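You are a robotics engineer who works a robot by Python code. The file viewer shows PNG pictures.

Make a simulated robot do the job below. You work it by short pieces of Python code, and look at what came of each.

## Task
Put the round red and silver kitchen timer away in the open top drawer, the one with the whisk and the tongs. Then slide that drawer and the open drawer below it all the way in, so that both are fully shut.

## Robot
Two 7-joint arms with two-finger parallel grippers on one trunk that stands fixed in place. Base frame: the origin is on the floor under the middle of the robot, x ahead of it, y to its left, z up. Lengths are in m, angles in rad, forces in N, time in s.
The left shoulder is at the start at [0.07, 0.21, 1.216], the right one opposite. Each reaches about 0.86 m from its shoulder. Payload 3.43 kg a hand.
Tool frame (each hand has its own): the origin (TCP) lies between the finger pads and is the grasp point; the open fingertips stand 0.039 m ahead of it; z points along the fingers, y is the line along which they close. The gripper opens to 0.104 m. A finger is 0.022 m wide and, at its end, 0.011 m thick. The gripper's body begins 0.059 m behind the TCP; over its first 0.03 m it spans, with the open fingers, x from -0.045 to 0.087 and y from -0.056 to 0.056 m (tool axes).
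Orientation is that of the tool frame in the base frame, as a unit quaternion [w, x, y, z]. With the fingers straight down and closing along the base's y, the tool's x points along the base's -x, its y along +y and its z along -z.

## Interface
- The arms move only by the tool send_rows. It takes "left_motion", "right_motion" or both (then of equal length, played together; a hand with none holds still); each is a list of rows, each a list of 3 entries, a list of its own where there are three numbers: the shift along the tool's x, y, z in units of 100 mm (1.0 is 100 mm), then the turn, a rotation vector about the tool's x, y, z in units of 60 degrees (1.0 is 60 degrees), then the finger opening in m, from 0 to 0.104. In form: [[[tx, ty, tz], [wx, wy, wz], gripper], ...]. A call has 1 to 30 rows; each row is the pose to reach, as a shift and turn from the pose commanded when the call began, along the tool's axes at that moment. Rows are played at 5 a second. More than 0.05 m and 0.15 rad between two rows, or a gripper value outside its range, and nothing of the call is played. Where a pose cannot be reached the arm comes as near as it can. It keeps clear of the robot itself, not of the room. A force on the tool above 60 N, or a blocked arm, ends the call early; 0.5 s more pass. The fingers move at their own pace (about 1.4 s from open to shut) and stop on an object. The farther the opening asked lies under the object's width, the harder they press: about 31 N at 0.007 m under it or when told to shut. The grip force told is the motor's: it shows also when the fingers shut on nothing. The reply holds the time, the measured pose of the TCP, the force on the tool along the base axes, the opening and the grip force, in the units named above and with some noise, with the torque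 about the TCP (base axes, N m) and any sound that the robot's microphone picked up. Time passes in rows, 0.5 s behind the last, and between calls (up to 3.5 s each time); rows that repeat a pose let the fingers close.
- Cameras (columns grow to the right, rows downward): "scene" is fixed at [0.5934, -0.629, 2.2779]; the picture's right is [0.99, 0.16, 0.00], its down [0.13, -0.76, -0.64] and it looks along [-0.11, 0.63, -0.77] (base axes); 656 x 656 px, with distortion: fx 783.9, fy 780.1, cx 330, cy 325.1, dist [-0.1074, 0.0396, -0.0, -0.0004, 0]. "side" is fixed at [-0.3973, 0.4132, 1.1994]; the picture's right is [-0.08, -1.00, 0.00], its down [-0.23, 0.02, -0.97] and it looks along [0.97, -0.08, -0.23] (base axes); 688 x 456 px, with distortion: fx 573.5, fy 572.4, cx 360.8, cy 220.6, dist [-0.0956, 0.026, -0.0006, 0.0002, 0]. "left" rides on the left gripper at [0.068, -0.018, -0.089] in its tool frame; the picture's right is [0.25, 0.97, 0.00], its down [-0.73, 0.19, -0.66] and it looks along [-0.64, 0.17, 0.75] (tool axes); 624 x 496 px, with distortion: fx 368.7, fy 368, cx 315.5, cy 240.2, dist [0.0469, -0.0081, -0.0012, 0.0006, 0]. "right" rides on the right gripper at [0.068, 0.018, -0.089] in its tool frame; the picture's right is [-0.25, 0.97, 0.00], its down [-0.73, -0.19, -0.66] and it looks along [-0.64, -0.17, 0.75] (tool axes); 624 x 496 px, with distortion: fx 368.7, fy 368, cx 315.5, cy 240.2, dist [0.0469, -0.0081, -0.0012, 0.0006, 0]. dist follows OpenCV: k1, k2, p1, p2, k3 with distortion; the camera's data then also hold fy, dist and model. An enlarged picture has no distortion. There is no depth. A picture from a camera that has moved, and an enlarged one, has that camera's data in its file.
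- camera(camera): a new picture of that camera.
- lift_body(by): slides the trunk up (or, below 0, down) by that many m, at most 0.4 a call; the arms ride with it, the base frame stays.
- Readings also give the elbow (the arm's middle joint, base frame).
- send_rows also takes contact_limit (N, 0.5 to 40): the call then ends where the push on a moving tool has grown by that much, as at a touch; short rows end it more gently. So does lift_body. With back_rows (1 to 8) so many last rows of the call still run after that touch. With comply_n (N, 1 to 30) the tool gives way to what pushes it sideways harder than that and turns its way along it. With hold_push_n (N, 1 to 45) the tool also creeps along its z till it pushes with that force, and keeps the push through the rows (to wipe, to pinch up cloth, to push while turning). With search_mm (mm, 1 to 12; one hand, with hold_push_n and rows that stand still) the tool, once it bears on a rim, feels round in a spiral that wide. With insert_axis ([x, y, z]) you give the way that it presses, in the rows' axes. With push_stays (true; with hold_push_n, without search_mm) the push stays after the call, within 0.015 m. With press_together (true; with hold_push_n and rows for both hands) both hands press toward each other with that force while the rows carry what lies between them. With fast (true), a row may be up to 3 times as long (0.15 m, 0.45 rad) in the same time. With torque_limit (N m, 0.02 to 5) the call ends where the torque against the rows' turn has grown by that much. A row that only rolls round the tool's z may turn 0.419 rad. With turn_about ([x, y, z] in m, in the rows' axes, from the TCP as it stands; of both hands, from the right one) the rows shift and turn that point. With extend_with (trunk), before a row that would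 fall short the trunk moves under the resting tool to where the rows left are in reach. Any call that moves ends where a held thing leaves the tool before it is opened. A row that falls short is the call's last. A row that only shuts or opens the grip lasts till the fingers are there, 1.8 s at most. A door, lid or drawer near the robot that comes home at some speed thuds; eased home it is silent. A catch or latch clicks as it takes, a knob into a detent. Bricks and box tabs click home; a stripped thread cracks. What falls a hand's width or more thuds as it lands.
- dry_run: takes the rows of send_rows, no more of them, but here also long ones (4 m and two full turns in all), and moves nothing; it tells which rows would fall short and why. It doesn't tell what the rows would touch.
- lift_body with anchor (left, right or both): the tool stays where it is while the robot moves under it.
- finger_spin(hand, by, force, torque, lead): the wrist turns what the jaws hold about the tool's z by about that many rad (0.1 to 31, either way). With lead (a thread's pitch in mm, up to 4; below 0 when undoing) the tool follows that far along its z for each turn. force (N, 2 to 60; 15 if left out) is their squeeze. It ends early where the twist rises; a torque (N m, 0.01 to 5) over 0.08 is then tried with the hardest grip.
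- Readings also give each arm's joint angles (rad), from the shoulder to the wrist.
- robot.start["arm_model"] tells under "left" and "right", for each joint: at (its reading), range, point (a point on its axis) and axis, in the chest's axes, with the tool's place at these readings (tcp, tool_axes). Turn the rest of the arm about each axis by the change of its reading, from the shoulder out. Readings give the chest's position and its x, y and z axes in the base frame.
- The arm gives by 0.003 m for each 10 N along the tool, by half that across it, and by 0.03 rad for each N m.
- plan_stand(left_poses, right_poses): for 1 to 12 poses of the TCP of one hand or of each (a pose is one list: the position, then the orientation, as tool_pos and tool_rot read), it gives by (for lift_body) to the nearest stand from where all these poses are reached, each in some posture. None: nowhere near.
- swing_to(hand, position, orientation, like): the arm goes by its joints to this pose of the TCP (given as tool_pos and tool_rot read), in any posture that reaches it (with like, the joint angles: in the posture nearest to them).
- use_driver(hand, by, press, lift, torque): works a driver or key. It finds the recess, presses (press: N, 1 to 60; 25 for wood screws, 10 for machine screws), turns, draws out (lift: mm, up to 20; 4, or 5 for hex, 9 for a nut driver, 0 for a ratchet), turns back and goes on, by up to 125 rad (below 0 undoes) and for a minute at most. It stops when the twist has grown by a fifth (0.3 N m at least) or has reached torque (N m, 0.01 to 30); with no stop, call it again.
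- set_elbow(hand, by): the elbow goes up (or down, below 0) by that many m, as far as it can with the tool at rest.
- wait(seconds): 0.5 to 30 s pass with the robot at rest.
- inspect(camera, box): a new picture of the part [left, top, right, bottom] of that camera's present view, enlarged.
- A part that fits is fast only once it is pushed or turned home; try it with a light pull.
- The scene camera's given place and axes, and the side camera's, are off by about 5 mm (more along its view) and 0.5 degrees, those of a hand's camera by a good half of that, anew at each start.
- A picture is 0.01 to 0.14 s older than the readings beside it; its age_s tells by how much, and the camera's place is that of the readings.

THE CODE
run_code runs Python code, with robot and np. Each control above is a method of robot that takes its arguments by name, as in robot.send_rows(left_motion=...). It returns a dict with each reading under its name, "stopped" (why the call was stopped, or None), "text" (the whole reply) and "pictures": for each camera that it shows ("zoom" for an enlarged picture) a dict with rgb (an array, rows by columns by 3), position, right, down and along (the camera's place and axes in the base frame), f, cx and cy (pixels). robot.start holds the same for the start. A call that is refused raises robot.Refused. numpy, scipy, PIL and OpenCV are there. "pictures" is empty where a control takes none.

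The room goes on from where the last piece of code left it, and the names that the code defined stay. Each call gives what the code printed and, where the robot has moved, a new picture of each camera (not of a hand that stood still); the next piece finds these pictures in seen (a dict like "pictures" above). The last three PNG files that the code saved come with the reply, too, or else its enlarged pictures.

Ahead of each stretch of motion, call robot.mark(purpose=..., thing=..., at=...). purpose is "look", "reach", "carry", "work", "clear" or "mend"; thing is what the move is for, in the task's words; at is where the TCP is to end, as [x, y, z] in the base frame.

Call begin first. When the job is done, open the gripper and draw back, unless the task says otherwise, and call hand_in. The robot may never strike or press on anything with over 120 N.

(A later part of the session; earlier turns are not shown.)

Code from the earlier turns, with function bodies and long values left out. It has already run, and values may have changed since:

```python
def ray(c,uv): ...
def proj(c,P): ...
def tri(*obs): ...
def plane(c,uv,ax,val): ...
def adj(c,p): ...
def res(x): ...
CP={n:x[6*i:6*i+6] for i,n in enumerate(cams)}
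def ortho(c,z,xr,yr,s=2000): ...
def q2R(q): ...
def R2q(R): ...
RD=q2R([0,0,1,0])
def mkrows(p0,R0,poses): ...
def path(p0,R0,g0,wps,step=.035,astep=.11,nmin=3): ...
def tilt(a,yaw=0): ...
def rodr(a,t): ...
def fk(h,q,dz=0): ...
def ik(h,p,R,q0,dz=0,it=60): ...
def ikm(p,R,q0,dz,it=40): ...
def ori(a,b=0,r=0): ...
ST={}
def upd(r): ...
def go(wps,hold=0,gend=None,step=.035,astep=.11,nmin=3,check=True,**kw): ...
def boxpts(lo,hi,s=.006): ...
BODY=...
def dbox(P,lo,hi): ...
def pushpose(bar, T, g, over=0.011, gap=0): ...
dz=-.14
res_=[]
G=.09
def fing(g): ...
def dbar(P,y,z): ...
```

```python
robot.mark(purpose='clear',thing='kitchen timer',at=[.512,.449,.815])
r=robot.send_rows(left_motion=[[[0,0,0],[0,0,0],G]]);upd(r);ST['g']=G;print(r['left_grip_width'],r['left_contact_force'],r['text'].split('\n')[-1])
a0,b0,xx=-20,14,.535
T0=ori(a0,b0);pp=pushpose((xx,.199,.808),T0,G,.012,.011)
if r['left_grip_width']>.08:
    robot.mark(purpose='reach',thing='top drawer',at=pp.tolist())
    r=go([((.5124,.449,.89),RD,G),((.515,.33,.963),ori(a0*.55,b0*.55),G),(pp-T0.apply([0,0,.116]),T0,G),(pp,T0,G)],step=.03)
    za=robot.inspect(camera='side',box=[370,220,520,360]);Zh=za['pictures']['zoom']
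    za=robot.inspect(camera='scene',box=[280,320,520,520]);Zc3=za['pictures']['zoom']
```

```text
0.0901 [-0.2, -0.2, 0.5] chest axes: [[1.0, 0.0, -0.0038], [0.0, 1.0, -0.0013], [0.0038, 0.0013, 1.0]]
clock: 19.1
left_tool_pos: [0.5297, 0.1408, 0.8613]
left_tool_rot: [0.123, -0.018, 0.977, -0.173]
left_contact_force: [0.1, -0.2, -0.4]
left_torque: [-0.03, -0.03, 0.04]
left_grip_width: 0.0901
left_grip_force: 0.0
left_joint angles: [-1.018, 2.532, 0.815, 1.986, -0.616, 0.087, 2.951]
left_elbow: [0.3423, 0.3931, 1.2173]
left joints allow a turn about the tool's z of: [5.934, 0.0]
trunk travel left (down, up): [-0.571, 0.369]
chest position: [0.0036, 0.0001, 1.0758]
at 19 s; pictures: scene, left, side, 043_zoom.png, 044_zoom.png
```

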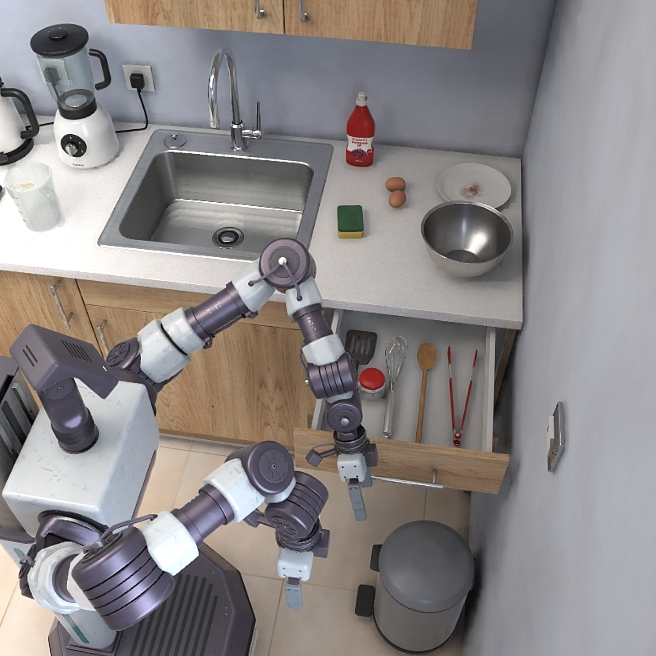

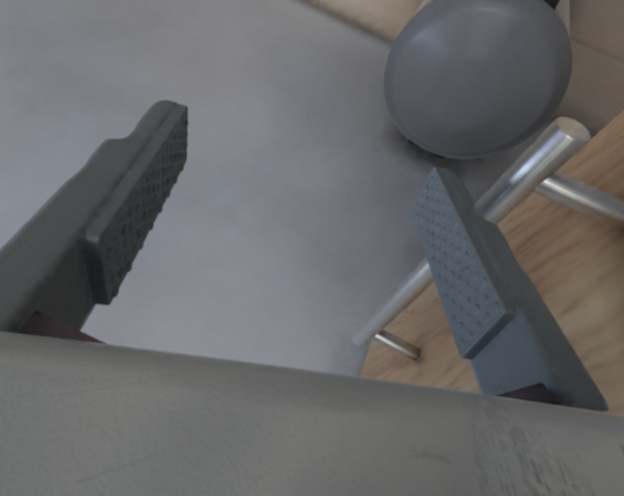

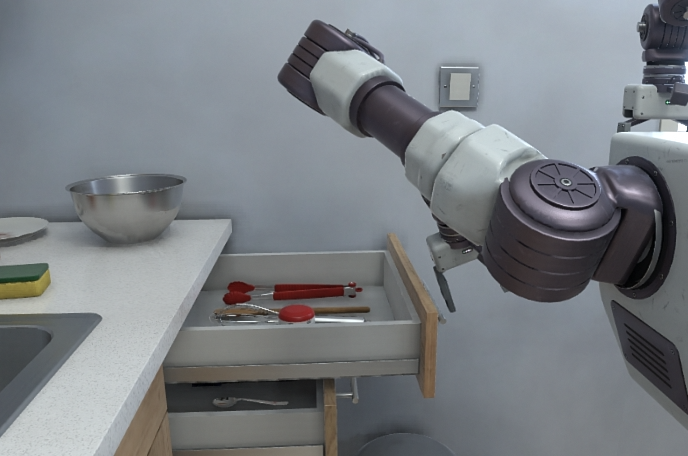

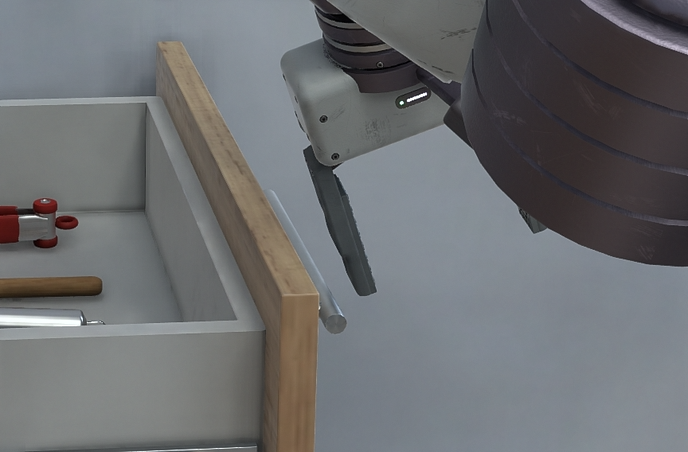

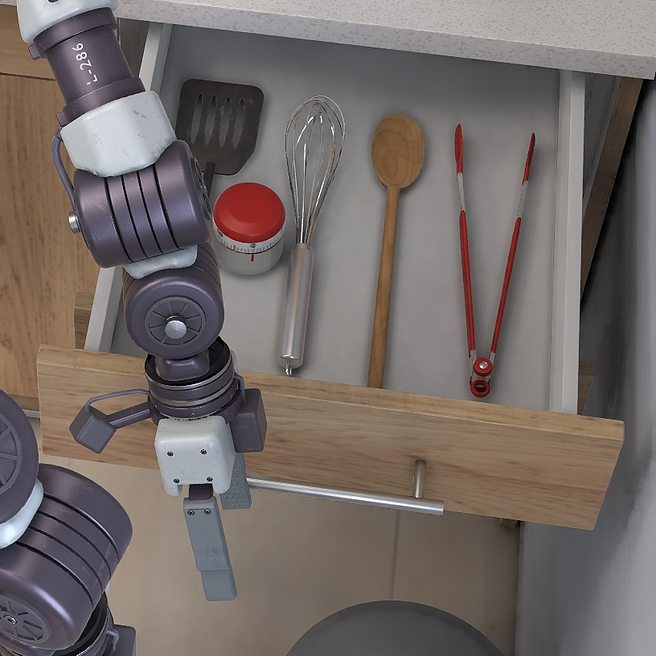

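```python
hb,er=tri((adj(Zh,CP['side']),(336,323)),(adj(seen['left'],CP['left']),(573,129)));print('handle end',hb,er)
def play(ps,**kw):
    rows=mkrows(ST['p'],ST['R'],ps)
    d=robot.dry_run(left_motion=rows)['text']
    if 'every row' not in d:print('NOT RUN',len(rows),d);return None
    r=robot.send_rows(left_motion=rows,**kw);upd(r);ST['g']=ps[-1][2]
    print('\n'.join(l for l in r['text'].split('\n') if not l.startswith(('right','chest axes'))));print()
    return r
def ease(n):
    w=np.ones(n);w[:3]=[.35,.5,.75];w[-3:]=[.75,.5,.3];return np.cumsum(w)/w.sum()
zb=.806;a1,b1=25,24
push=[]
for s in ease(26):
    T=ori(a0+(a1-a0)*s,b0+(b1-b0)*s);push.append((pushpose((.537+.02*s,.188+(.568-.188)*s,zb),T,G,.015),T,G))
if abs(hb[2]-.807)<.005 and abs(hb[1]-.199)<.005:
    robot.mark(purpose='work',thing='top drawer',at=pushpose((.557,.6,zb),T,G,.015).tolist())
    r=play(push)
    za=robot.inspect(camera='side',box=[120,230,400,456]);Zh2=za['pictures']['zoom']
```

```text
handle end [0.495 0.199 0.808] [0.0006, 0.0006]
clock: 24.7
left_tool_pos: [0.5439, 0.4998, 0.7975]
left_tool_rot: [0.201, 0.042, 0.956, 0.209]
left_contact_force: [-0.6, -3.8, -1.4]
left_torque: [-0.09, 0.08, -0.03]
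left_grip_width: 0.0891
left_grip_force: 0.1
left_joint angles: [-0.972, 2.311, 0.312, 1.756, -0.717, -0.333, 2.264]
left_elbow: [0.2907, 0.4658, 1.1881]
left joints allow a turn about the tool's z of: [5.411, -0.873]
trunk travel left (down, up): [-0.571, 0.369]
chest position: [0.0038, 0.0004, 1.0752]
at 25 s; pictures: scene, left, side, 048_zoom.png
```

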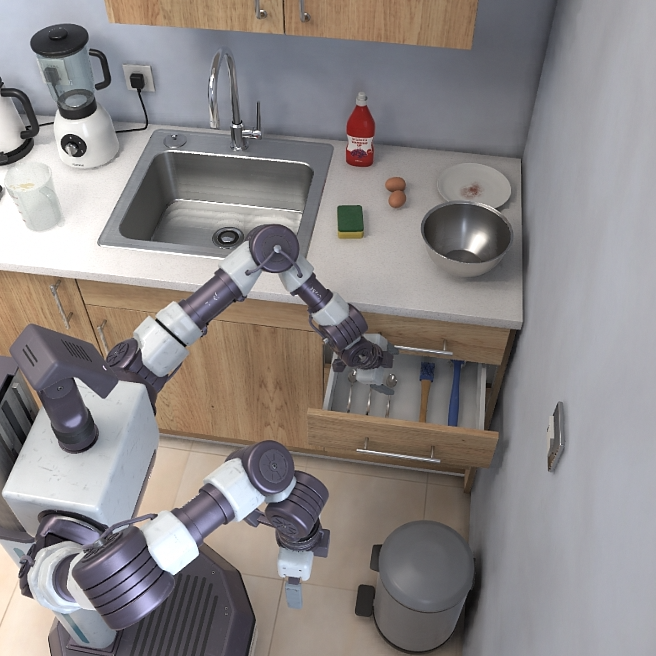

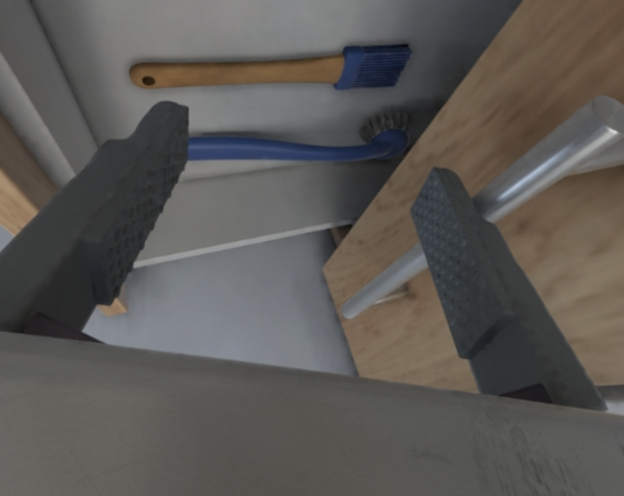

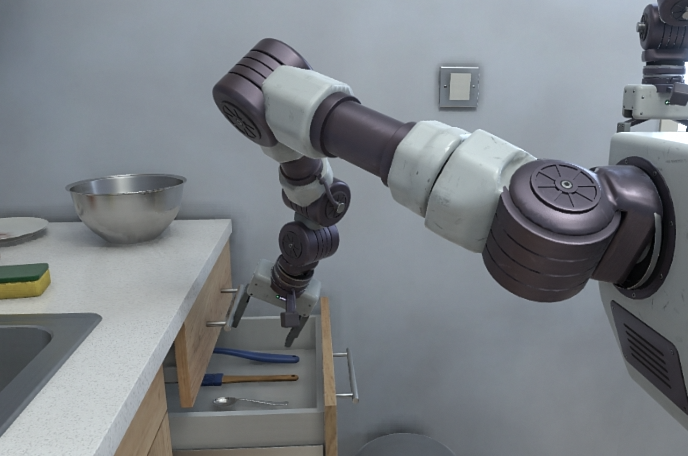

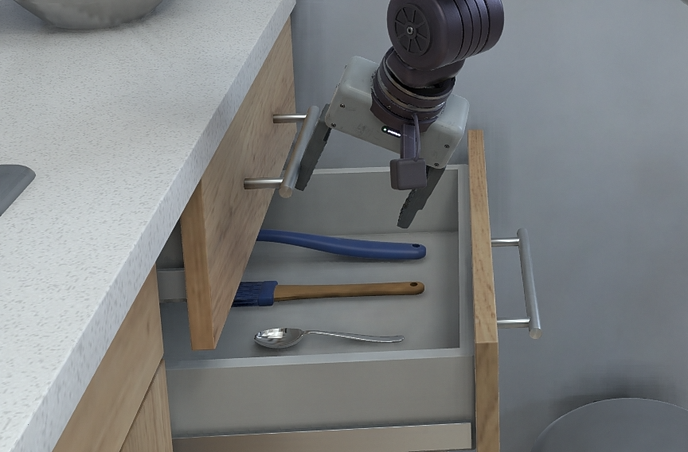

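```python
print('handle',tri((adj(Zh2,CP['side']),(285,192)),(adj(seen['left'],CP['left']),(611,113))))
pe=ST['p']+[0,.042,0]
robot.mark(purpose='work',thing='top drawer',at=(ST['p']+[0,.035,0]).tolist())
r=go([(pe,ST['R'],G)],step=.004,contact_limit=8)
za=robot.inspect(camera='side',box=[130,270,300,456]);Zh3=za['pictures']['zoom']
za=robot.inspect(camera='scene',box=[280,290,530,500]);Zc4=za['pictures']['zoom']
```

```text
handle (array([0.496, 0.563, 0.805]), [0.0009, 0.0009])
clock: 27.9
left_tool_pos: [0.5437, 0.5356, 0.797]
left_tool_rot: [0.201, 0.044, 0.957, 0.205]
left_contact_force: [-0.4, -5.4, -1.6]
left_torque: [-0.05, -0.03, -0.05]
left_grip_width: 0.0891
left_grip_force: 0.1
left_joint angles: [-0.955, 2.248, 0.279, 1.679, -0.665, -0.288, 2.142]
left_elbow: [0.2743, 0.4813, 1.1851]
left joints allow a turn about the tool's z of: [5.411, -1.047]
trunk travel left (down, up): [-0.57, 0.37]
chest position: [0.0037, 0.0002, 1.0752]
heard: click
stopped in row 13 (left hand): the force on the tool changed by as much as was asked; the commanded pose now lies on the row's line, as far along as the tool got
at 28 s; pictures: scene, left, side, 052_zoom.png, 053_zoom.png
```

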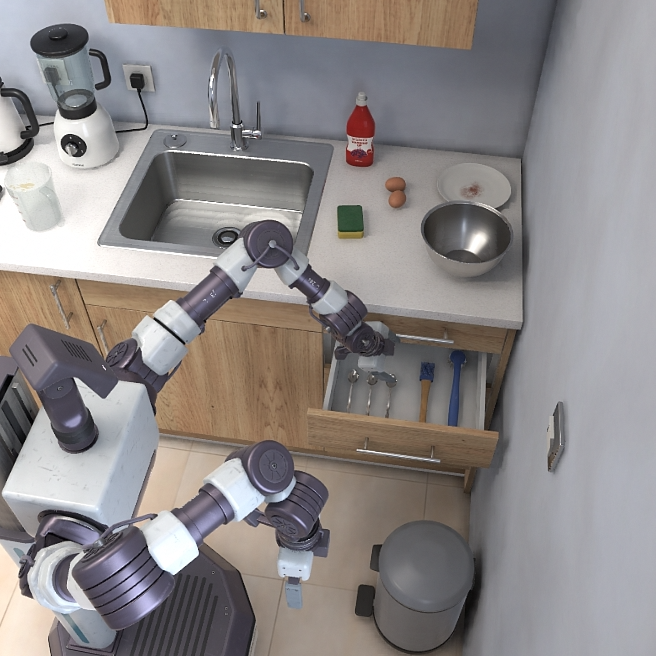

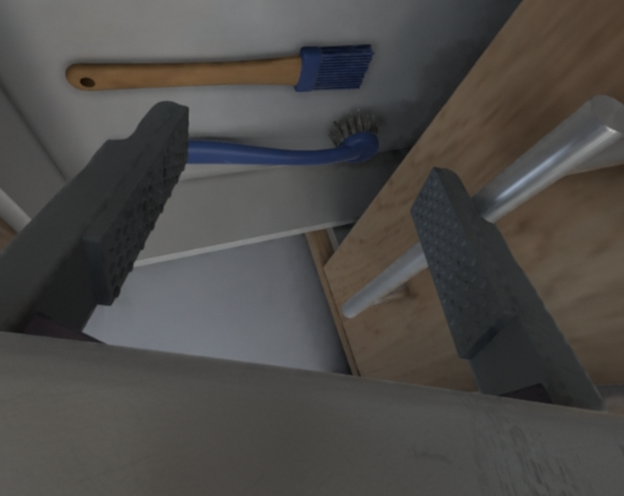

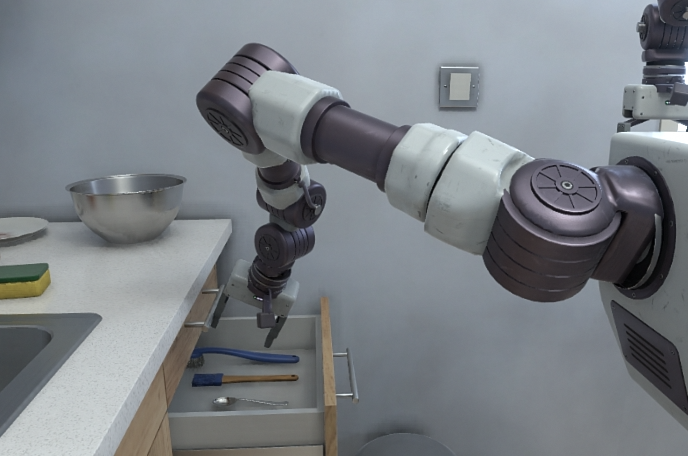

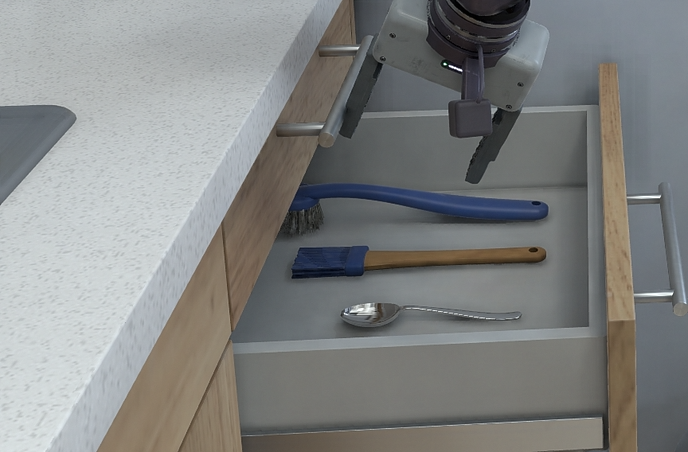

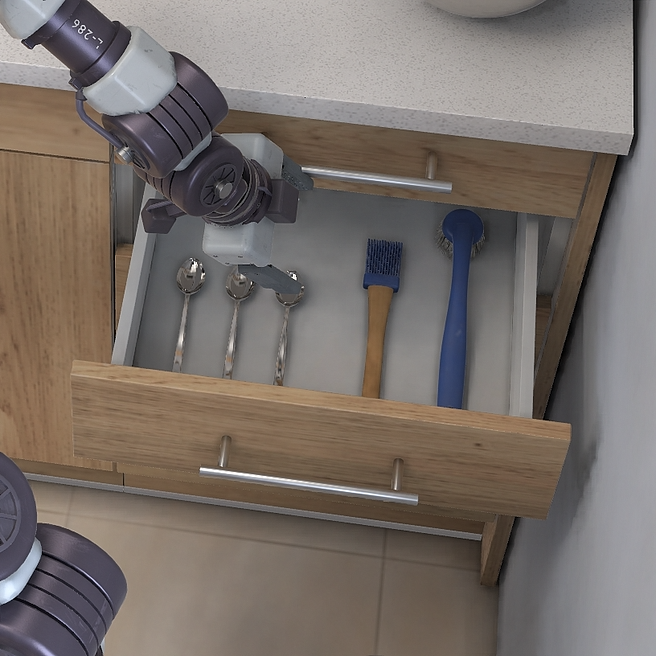

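```python
s_,c_=adj(Zh3,CP['side']),adj(Zc4,CP['scene'])
print('low handle',tri((s_,(680,310)),(c_,(201,471))),tri((s_,(664,186)),(c_,(417,499))))
print('low front top',tri((s_,(635,320)),(c_,(71,374))),tri((s_,(617,64)),(c_,(571,438))))
print('top handle far',tri((s_,(369,38)),(c_,(451,187))))
H=np.vstack([BODY,fing(G)])
DZ=-.16;zl=.660
T2=ori(0,20);pp2=pushpose((.555,.348,zl),T2,G,.015,.014)
wps2=[((.544,.47,.825),ori(19,23),G),(pp2-[0,0,DZ],T2,G)]
ps=path(ST['p'],ST['R'],G,wps2,step=.03)
print(pp2,robot.dry_run(left_motion=mkrows(ST['p'],ST['R'],ps))['text'])
print(np.array([dbox(R.apply(H)+p,(.37,.386,.59),(.82,.404,.733)) for p,R,g in ps]))
print(np.array([dbar(R.apply(H)+p,.599,.807) for p,R,g in ps]))
push=[]
for s in np.linspace(0,1,8)[1:]:
    T=ori(28*s,20+5*s);push.append((pushpose((.555+.01*s,.34+.265*s,zl),T,G,.015),T,G))
print(robot.dry_run(left_motion=mkrows(ST['p'],ST['R'],ps+[(p-[0,0,DZ],R,g) for p,R,g in push]))['text'])
print('top bar',np.array([dbar(R.apply(H)+p,.599,.807) for p,R,g in push]))
print('counter',np.array([dbox(R.apply(H)+p,(-1,.5975,.88),(.85,1.2,.912)) for p,R,g in push]))
q,e=ik('left',push[-1][0],push[-1][1],ST['q'],-.14+DZ);print(q,e);print(fk('left',q,-.14+DZ)[2])
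```

```text
low handle (array([0.496, 0.348, 0.66 ]), [0.0, 0.0]) (array([0.693, 0.349, 0.664]), [0.0003, 0.0003])
low front top (array([0.369, 0.387, 0.731]), [0.0008, 0.0008]) (array([0.819, 0.388, 0.733]), [0.0016, 0.0016])
top handle far (array([0.692, 0.598, 0.809]), [0.0007, 0.0007])
[0.547 0.272 0.683] every row is in reach
[0.081 0.071 0.052 0.041 0.044 0.053 0.068 0.073 0.073 0.076 0.085 0.09 ]
[0.006 0.02  0.042 0.068 0.094 0.12  0.148 0.175 0.204 0.232 0.253 0.263]
every row is in reach
top bar [0.231 0.202 0.173 0.144 0.116 0.089 0.064]
counter [0.251 0.225 0.2   0.176 0.155 0.134 0.114]
[-0.968  2.29   0.282  1.655 -0.679 -0.319  2.146] 2.023409774891144e-06
[[0.07  0.14  0.916]
 [0.07  0.211 0.916]
 [0.128 0.291 0.956]
 [0.284 0.472 1.028]
 [0.452 0.44  0.881]
 [0.471 0.455 0.81 ]
 [0.494 0.479 0.766]]
at 28 s; pictures: scene, side
```

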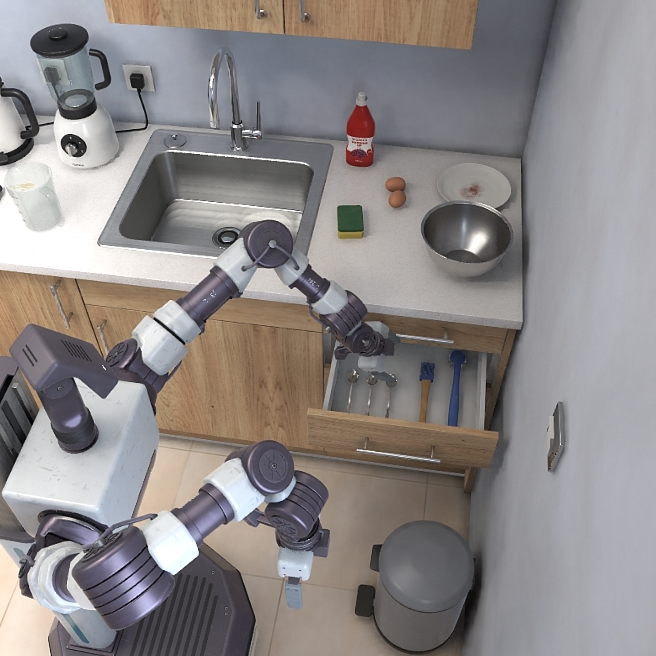

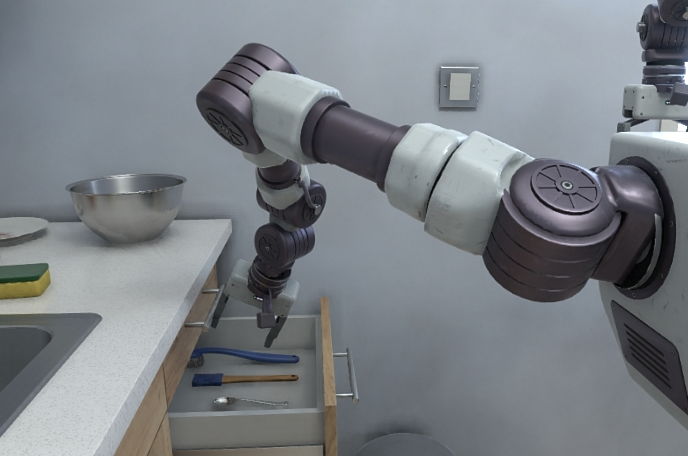

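```python
robot.mark(purpose='reach',thing='open drawer below',at=pp2.tolist())
r=play(ps)
if r and not r['stopped'] and np.linalg.norm(ST['p'][:2]-pp2[:2])<.006:
    r=robot.lift_body(by=float(pp2[2]-ST['p'][2]));upd(r);print(r['text'])
za=robot.inspect(camera='side',box=[290,290,450,440]);Zh4=za['pictures']['zoom']
```

```text
clock: 31.3
left_tool_pos: [0.5499, 0.2729, 0.8406]
left_tool_rot: [0.176, -0.002, 0.984, 0.005]
left_contact_force: [-0.7, 0.7, -0.5]
left_torque: [0.01, -0.03, 0.0]
left_grip_width: 0.0901
left_grip_force: 0.0
left_joint angles: [-0.977, 2.48, 0.681, 1.95, -0.822, -0.08, 2.744]
left_elbow: [0.3256, 0.4152, 1.2213]
left joints allow a turn about the tool's z of: [5.76, -0.175]
trunk travel left (down, up): [-0.57, 0.37]
chest position: [0.004, 0.0001, 1.0757]

clock: 33.9
left_tool_pos: [0.5498, 0.2736, 0.6816]
left_tool_rot: [0.176, -0.002, 0.984, 0.006]
left_contact_force: [0.1, 0.1, -0.2]
left_torque: [0.02, 0.0, 0.01]
left_grip_width: 0.0901
left_grip_force: 0.0
left_joint angles: [-0.976, 2.484, 0.675, 1.948, -0.819, -0.079, 2.745]
left_elbow: [0.3272, 0.4104, 1.0594]
right_tool_pos: [0.4593, -0.1322, 0.9333]
right_tool_rot: [0.0, 0.0, 1.0, -0.001]
right_contact_force: [0.3, -0.6, 0.0]
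right_torque: [0.0, 0.01, 0.0]
right_grip_width: 0.1039
right_grip_force: 0.0
right_joint angles: [2.567, 0.326, -2.121, 1.735, -1.278, 0.887, 2.843]
right_elbow: [0.2685, -0.2993, 1.1992]
trunk travel left (down, up): [-0.412, 0.528]
chest position: [0.004, 0.0016, 0.9182]
chest axes: [[1.0, 0.0, -0.0037], [0.0, 1.0, -0.0006], [0.0037, 0.0006, 1.0]]
at 34 s; pictures: scene, right, left, side, 061_zoom.png
```

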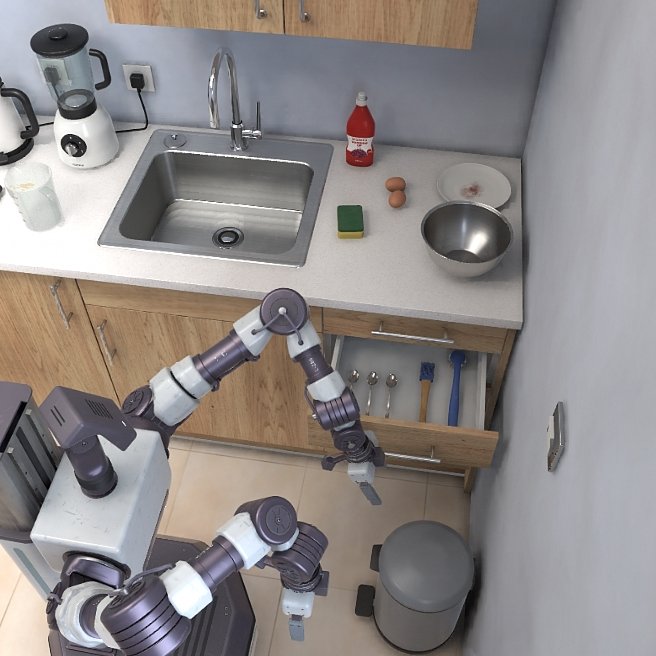

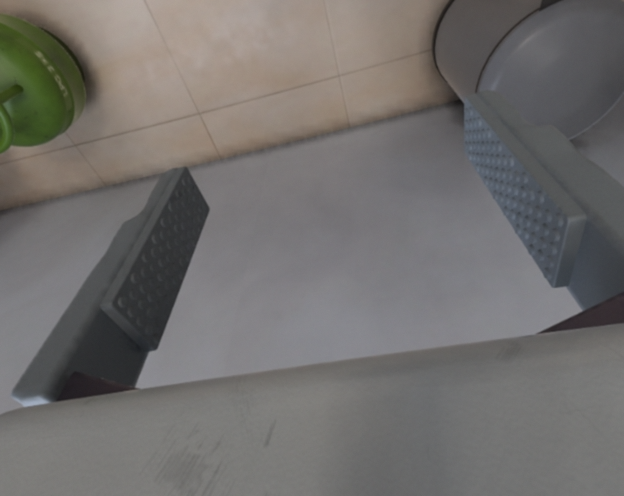

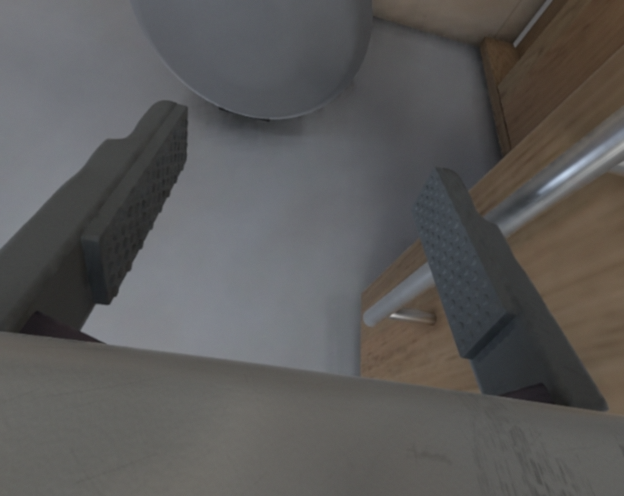

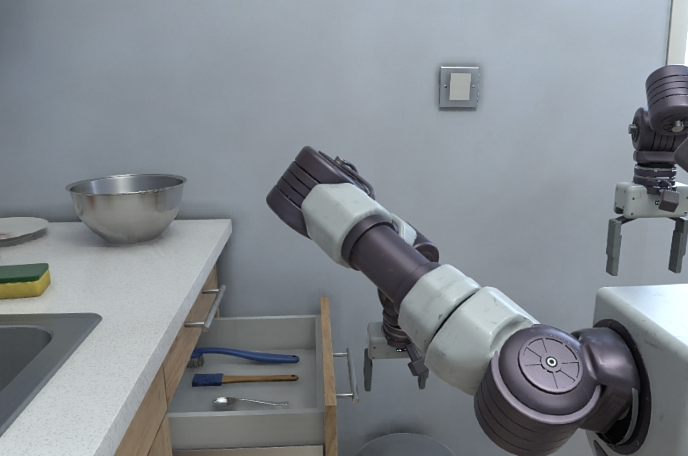

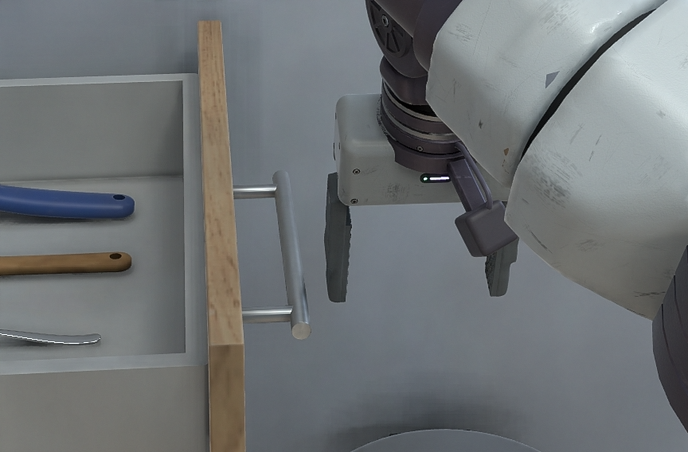

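```python
push=[]
for s in ease(18):
    T=ori(26*s,20+4*s);push.append((pushpose((.557+.005*s,.336+(.582-.336)*s,zl),T,G,.015),T,G))
robot.mark(purpose='work',thing='open drawer below',at=(push[-1][0]+[0,.02,0]).tolist())
r=play(push)
if r and not r['stopped'] and np.linalg.norm(r['left_contact_force'])<10:
    r=go([(ST['p']+[0,.029,0],ST['R'],G)],step=.004,contact_limit=8)
za=robot.inspect(camera='side',box=[130,290,300,456]);Zh5=za['pictures']['zoom']
za=robot.inspect(camera='scene',box=[280,290,530,500]);Zc5=za['pictures']['zoom']
```

```text
clock: 37.8
left_tool_pos: [0.5523, 0.5159, 0.6508]
left_tool_rot: [0.202, 0.046, 0.953, 0.219]
left_contact_force: [-0.9, -2.5, -0.9]
left_torque: [-0.09, 0.04, 0.02]
left_grip_width: 0.0896
left_grip_force: 0.0
left_joint angles: [-0.967, 2.278, 0.361, 1.707, -0.764, -0.321, 2.192]
left_elbow: [0.2813, 0.4755, 1.0319]
left joints allow a turn about the tool's z of: [5.411, -0.873]
trunk travel left (down, up): [-0.412, 0.528]
chest position: [0.0029, 0.0012, 0.9167]

clock: 40.2
left_tool_pos: [0.5523, 0.5358, 0.6521]
left_tool_rot: [0.202, 0.047, 0.954, 0.216]
left_contact_force: [0.0, -1.6, -0.3]
left_torque: [-0.04, 0.0, 0.02]
left_grip_width: 0.0896
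left_grip_force: 0.0
left_joint angles: [-0.958, 2.244, 0.346, 1.662, -0.735, -0.29, 2.122]
left_elbow: [0.2722, 0.4822, 1.026]
left joints allow a turn about the tool's z of: [5.236, -1.047]
trunk travel left (down, up): [-0.413, 0.527]
chest position: [0.0031, 0.0011, 0.9167]
heard: click
stopped in row 10 (left hand): the force on the tool changed by as much as was asked; the commanded pose now lies on the row's line, as far along as the tool got
at 40 s; pictures: scene, left, side, 067_zoom.png, 068_zoom.png
```

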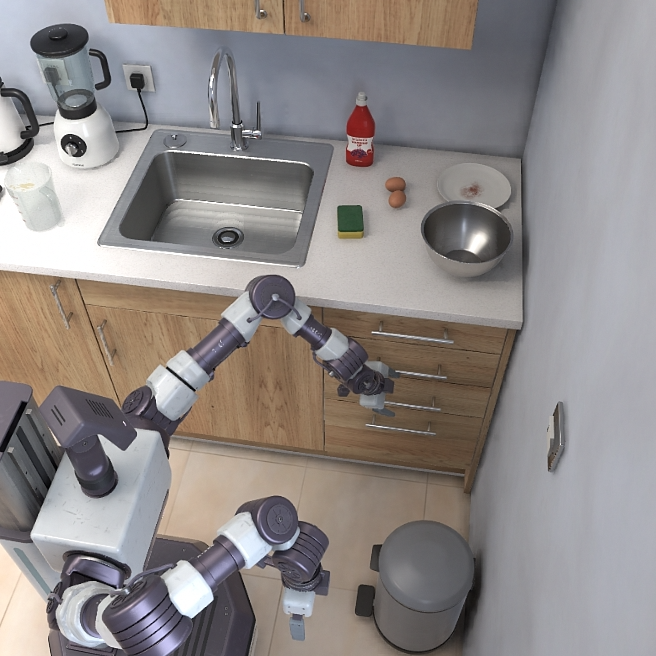

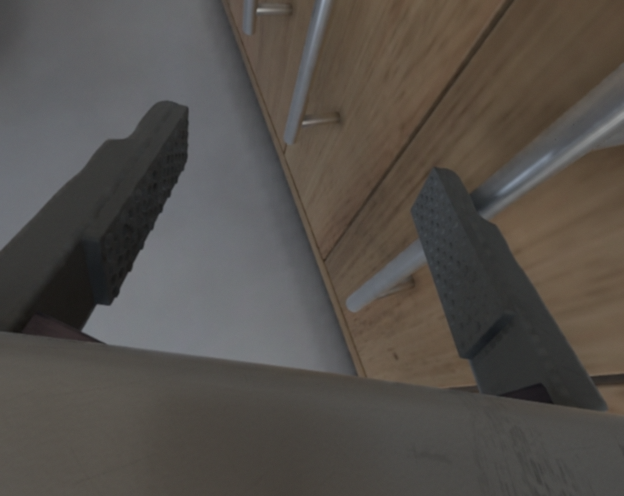

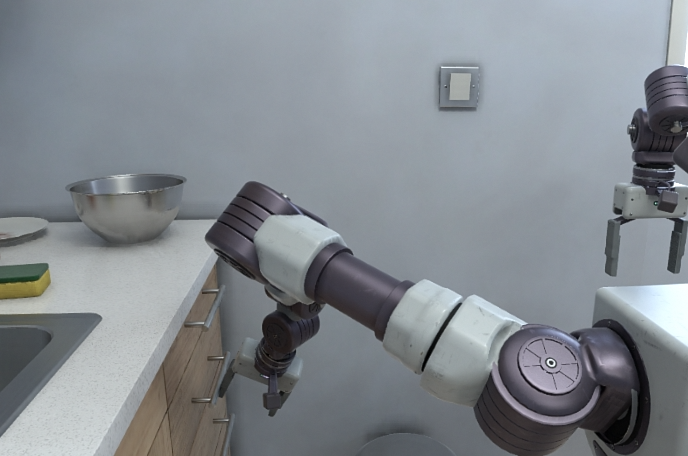

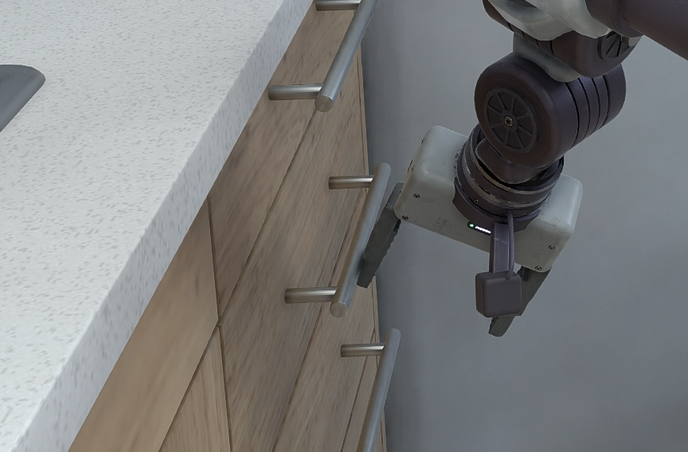

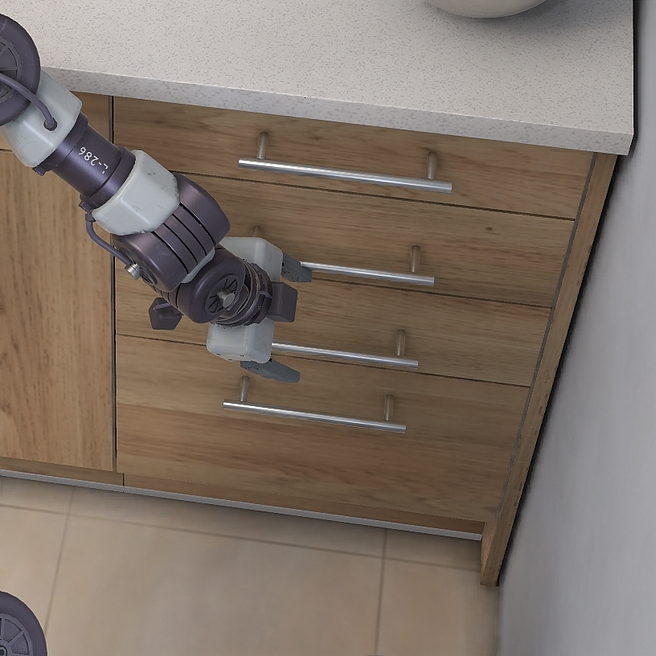

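```python
robot.mark(purpose='clear',thing='open drawer below',at=[.53,.39,.71])
r=go([((.53,.39,.71),ori(12,18),.104)],step=.03)
za=robot.inspect(camera='side',box=[130,290,300,456]);Zh6=za['pictures']['zoom']
za=robot.inspect(camera='scene',box=[280,290,530,500]);Zc6=za['pictures']['zoom']
s_,c_=adj(Zh5,CP['side']),adj(Zc5,CP['scene'])
print('top',tri((s_,(323,103)),(c_,(240,162))),'second',tri((s_,(384,167)),(c_,(434,281))),'third',tri((s_,(394,332)),(c_,(418,364))))
```

```text
clock: 42.1
left_tool_pos: [0.53, 0.3888, 0.7105]
left_tool_rot: [0.156, 0.019, 0.981, 0.11]
left_contact_force: [0.5, -1.2, 0.2]
left_torque: [-0.01, -0.02, -0.01]
left_grip_width: 0.1016
left_grip_force: 0.0
left_joint angles: [-0.819, 2.381, 0.511, 1.915, -0.948, -0.052, 2.512]
left_elbow: [0.282, 0.4435, 1.0818]
left joints allow a turn about the tool's z of: [5.585, -0.524]
trunk travel left (down, up): [-0.413, 0.527]
chest position: [0.0029, 0.0008, 0.9167]

top (array([0.494, 0.599, 0.805]), [0.0001, 0.0001]) second (array([0.693, 0.597, 0.663]), [0.0001, 0.0001]) third (array([0.692, 0.597, 0.519]), [0.0001, 0.0001])
at 42 s; pictures: scene, left, side, 072_zoom.png, 073_zoom.png
```

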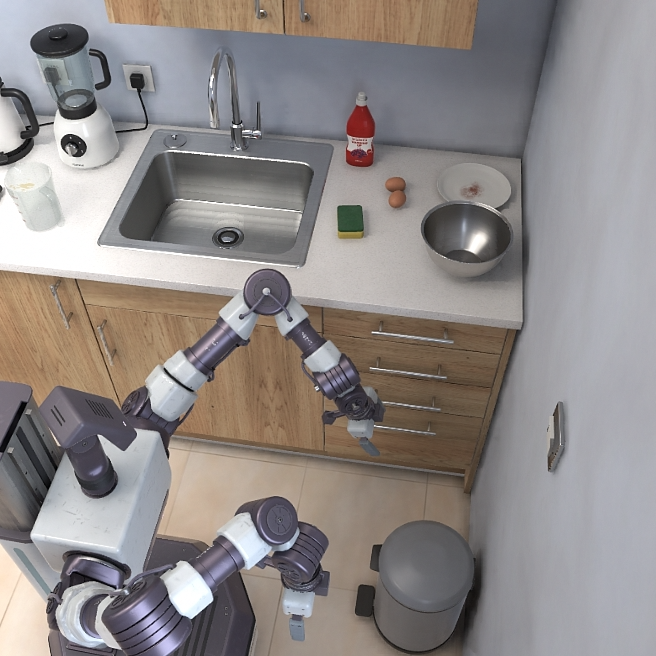

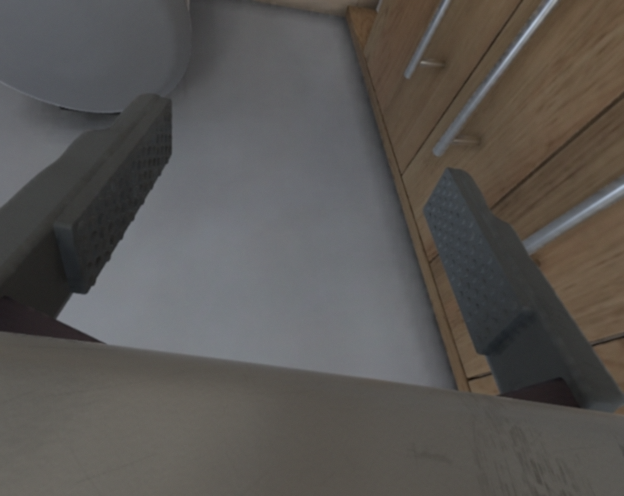

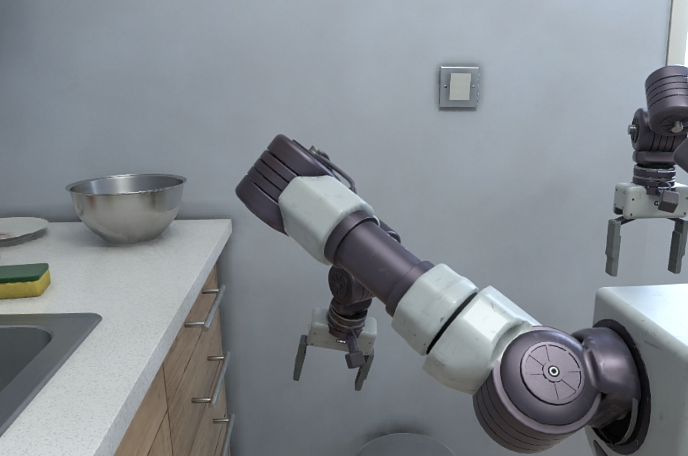

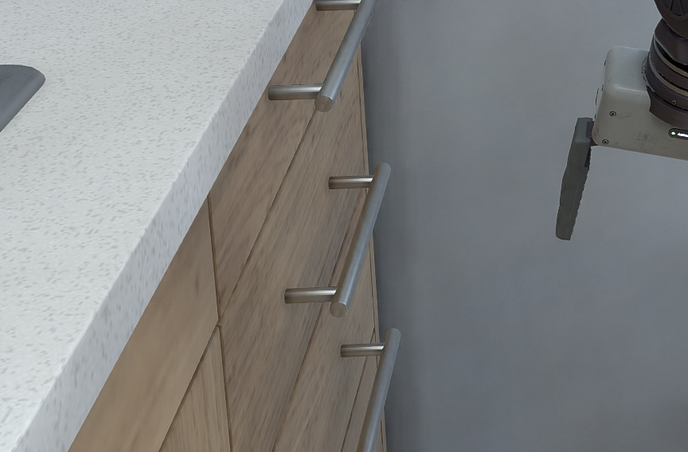

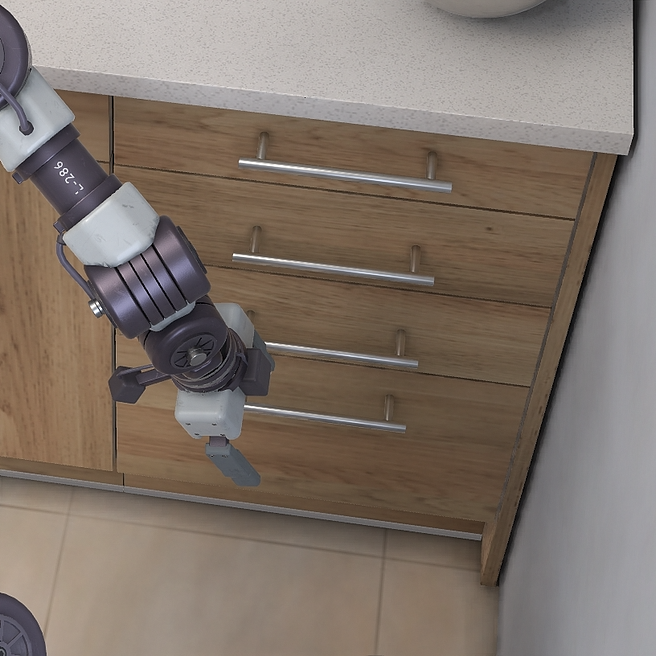

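Request:
hand_in()

```text
Handed in.
```

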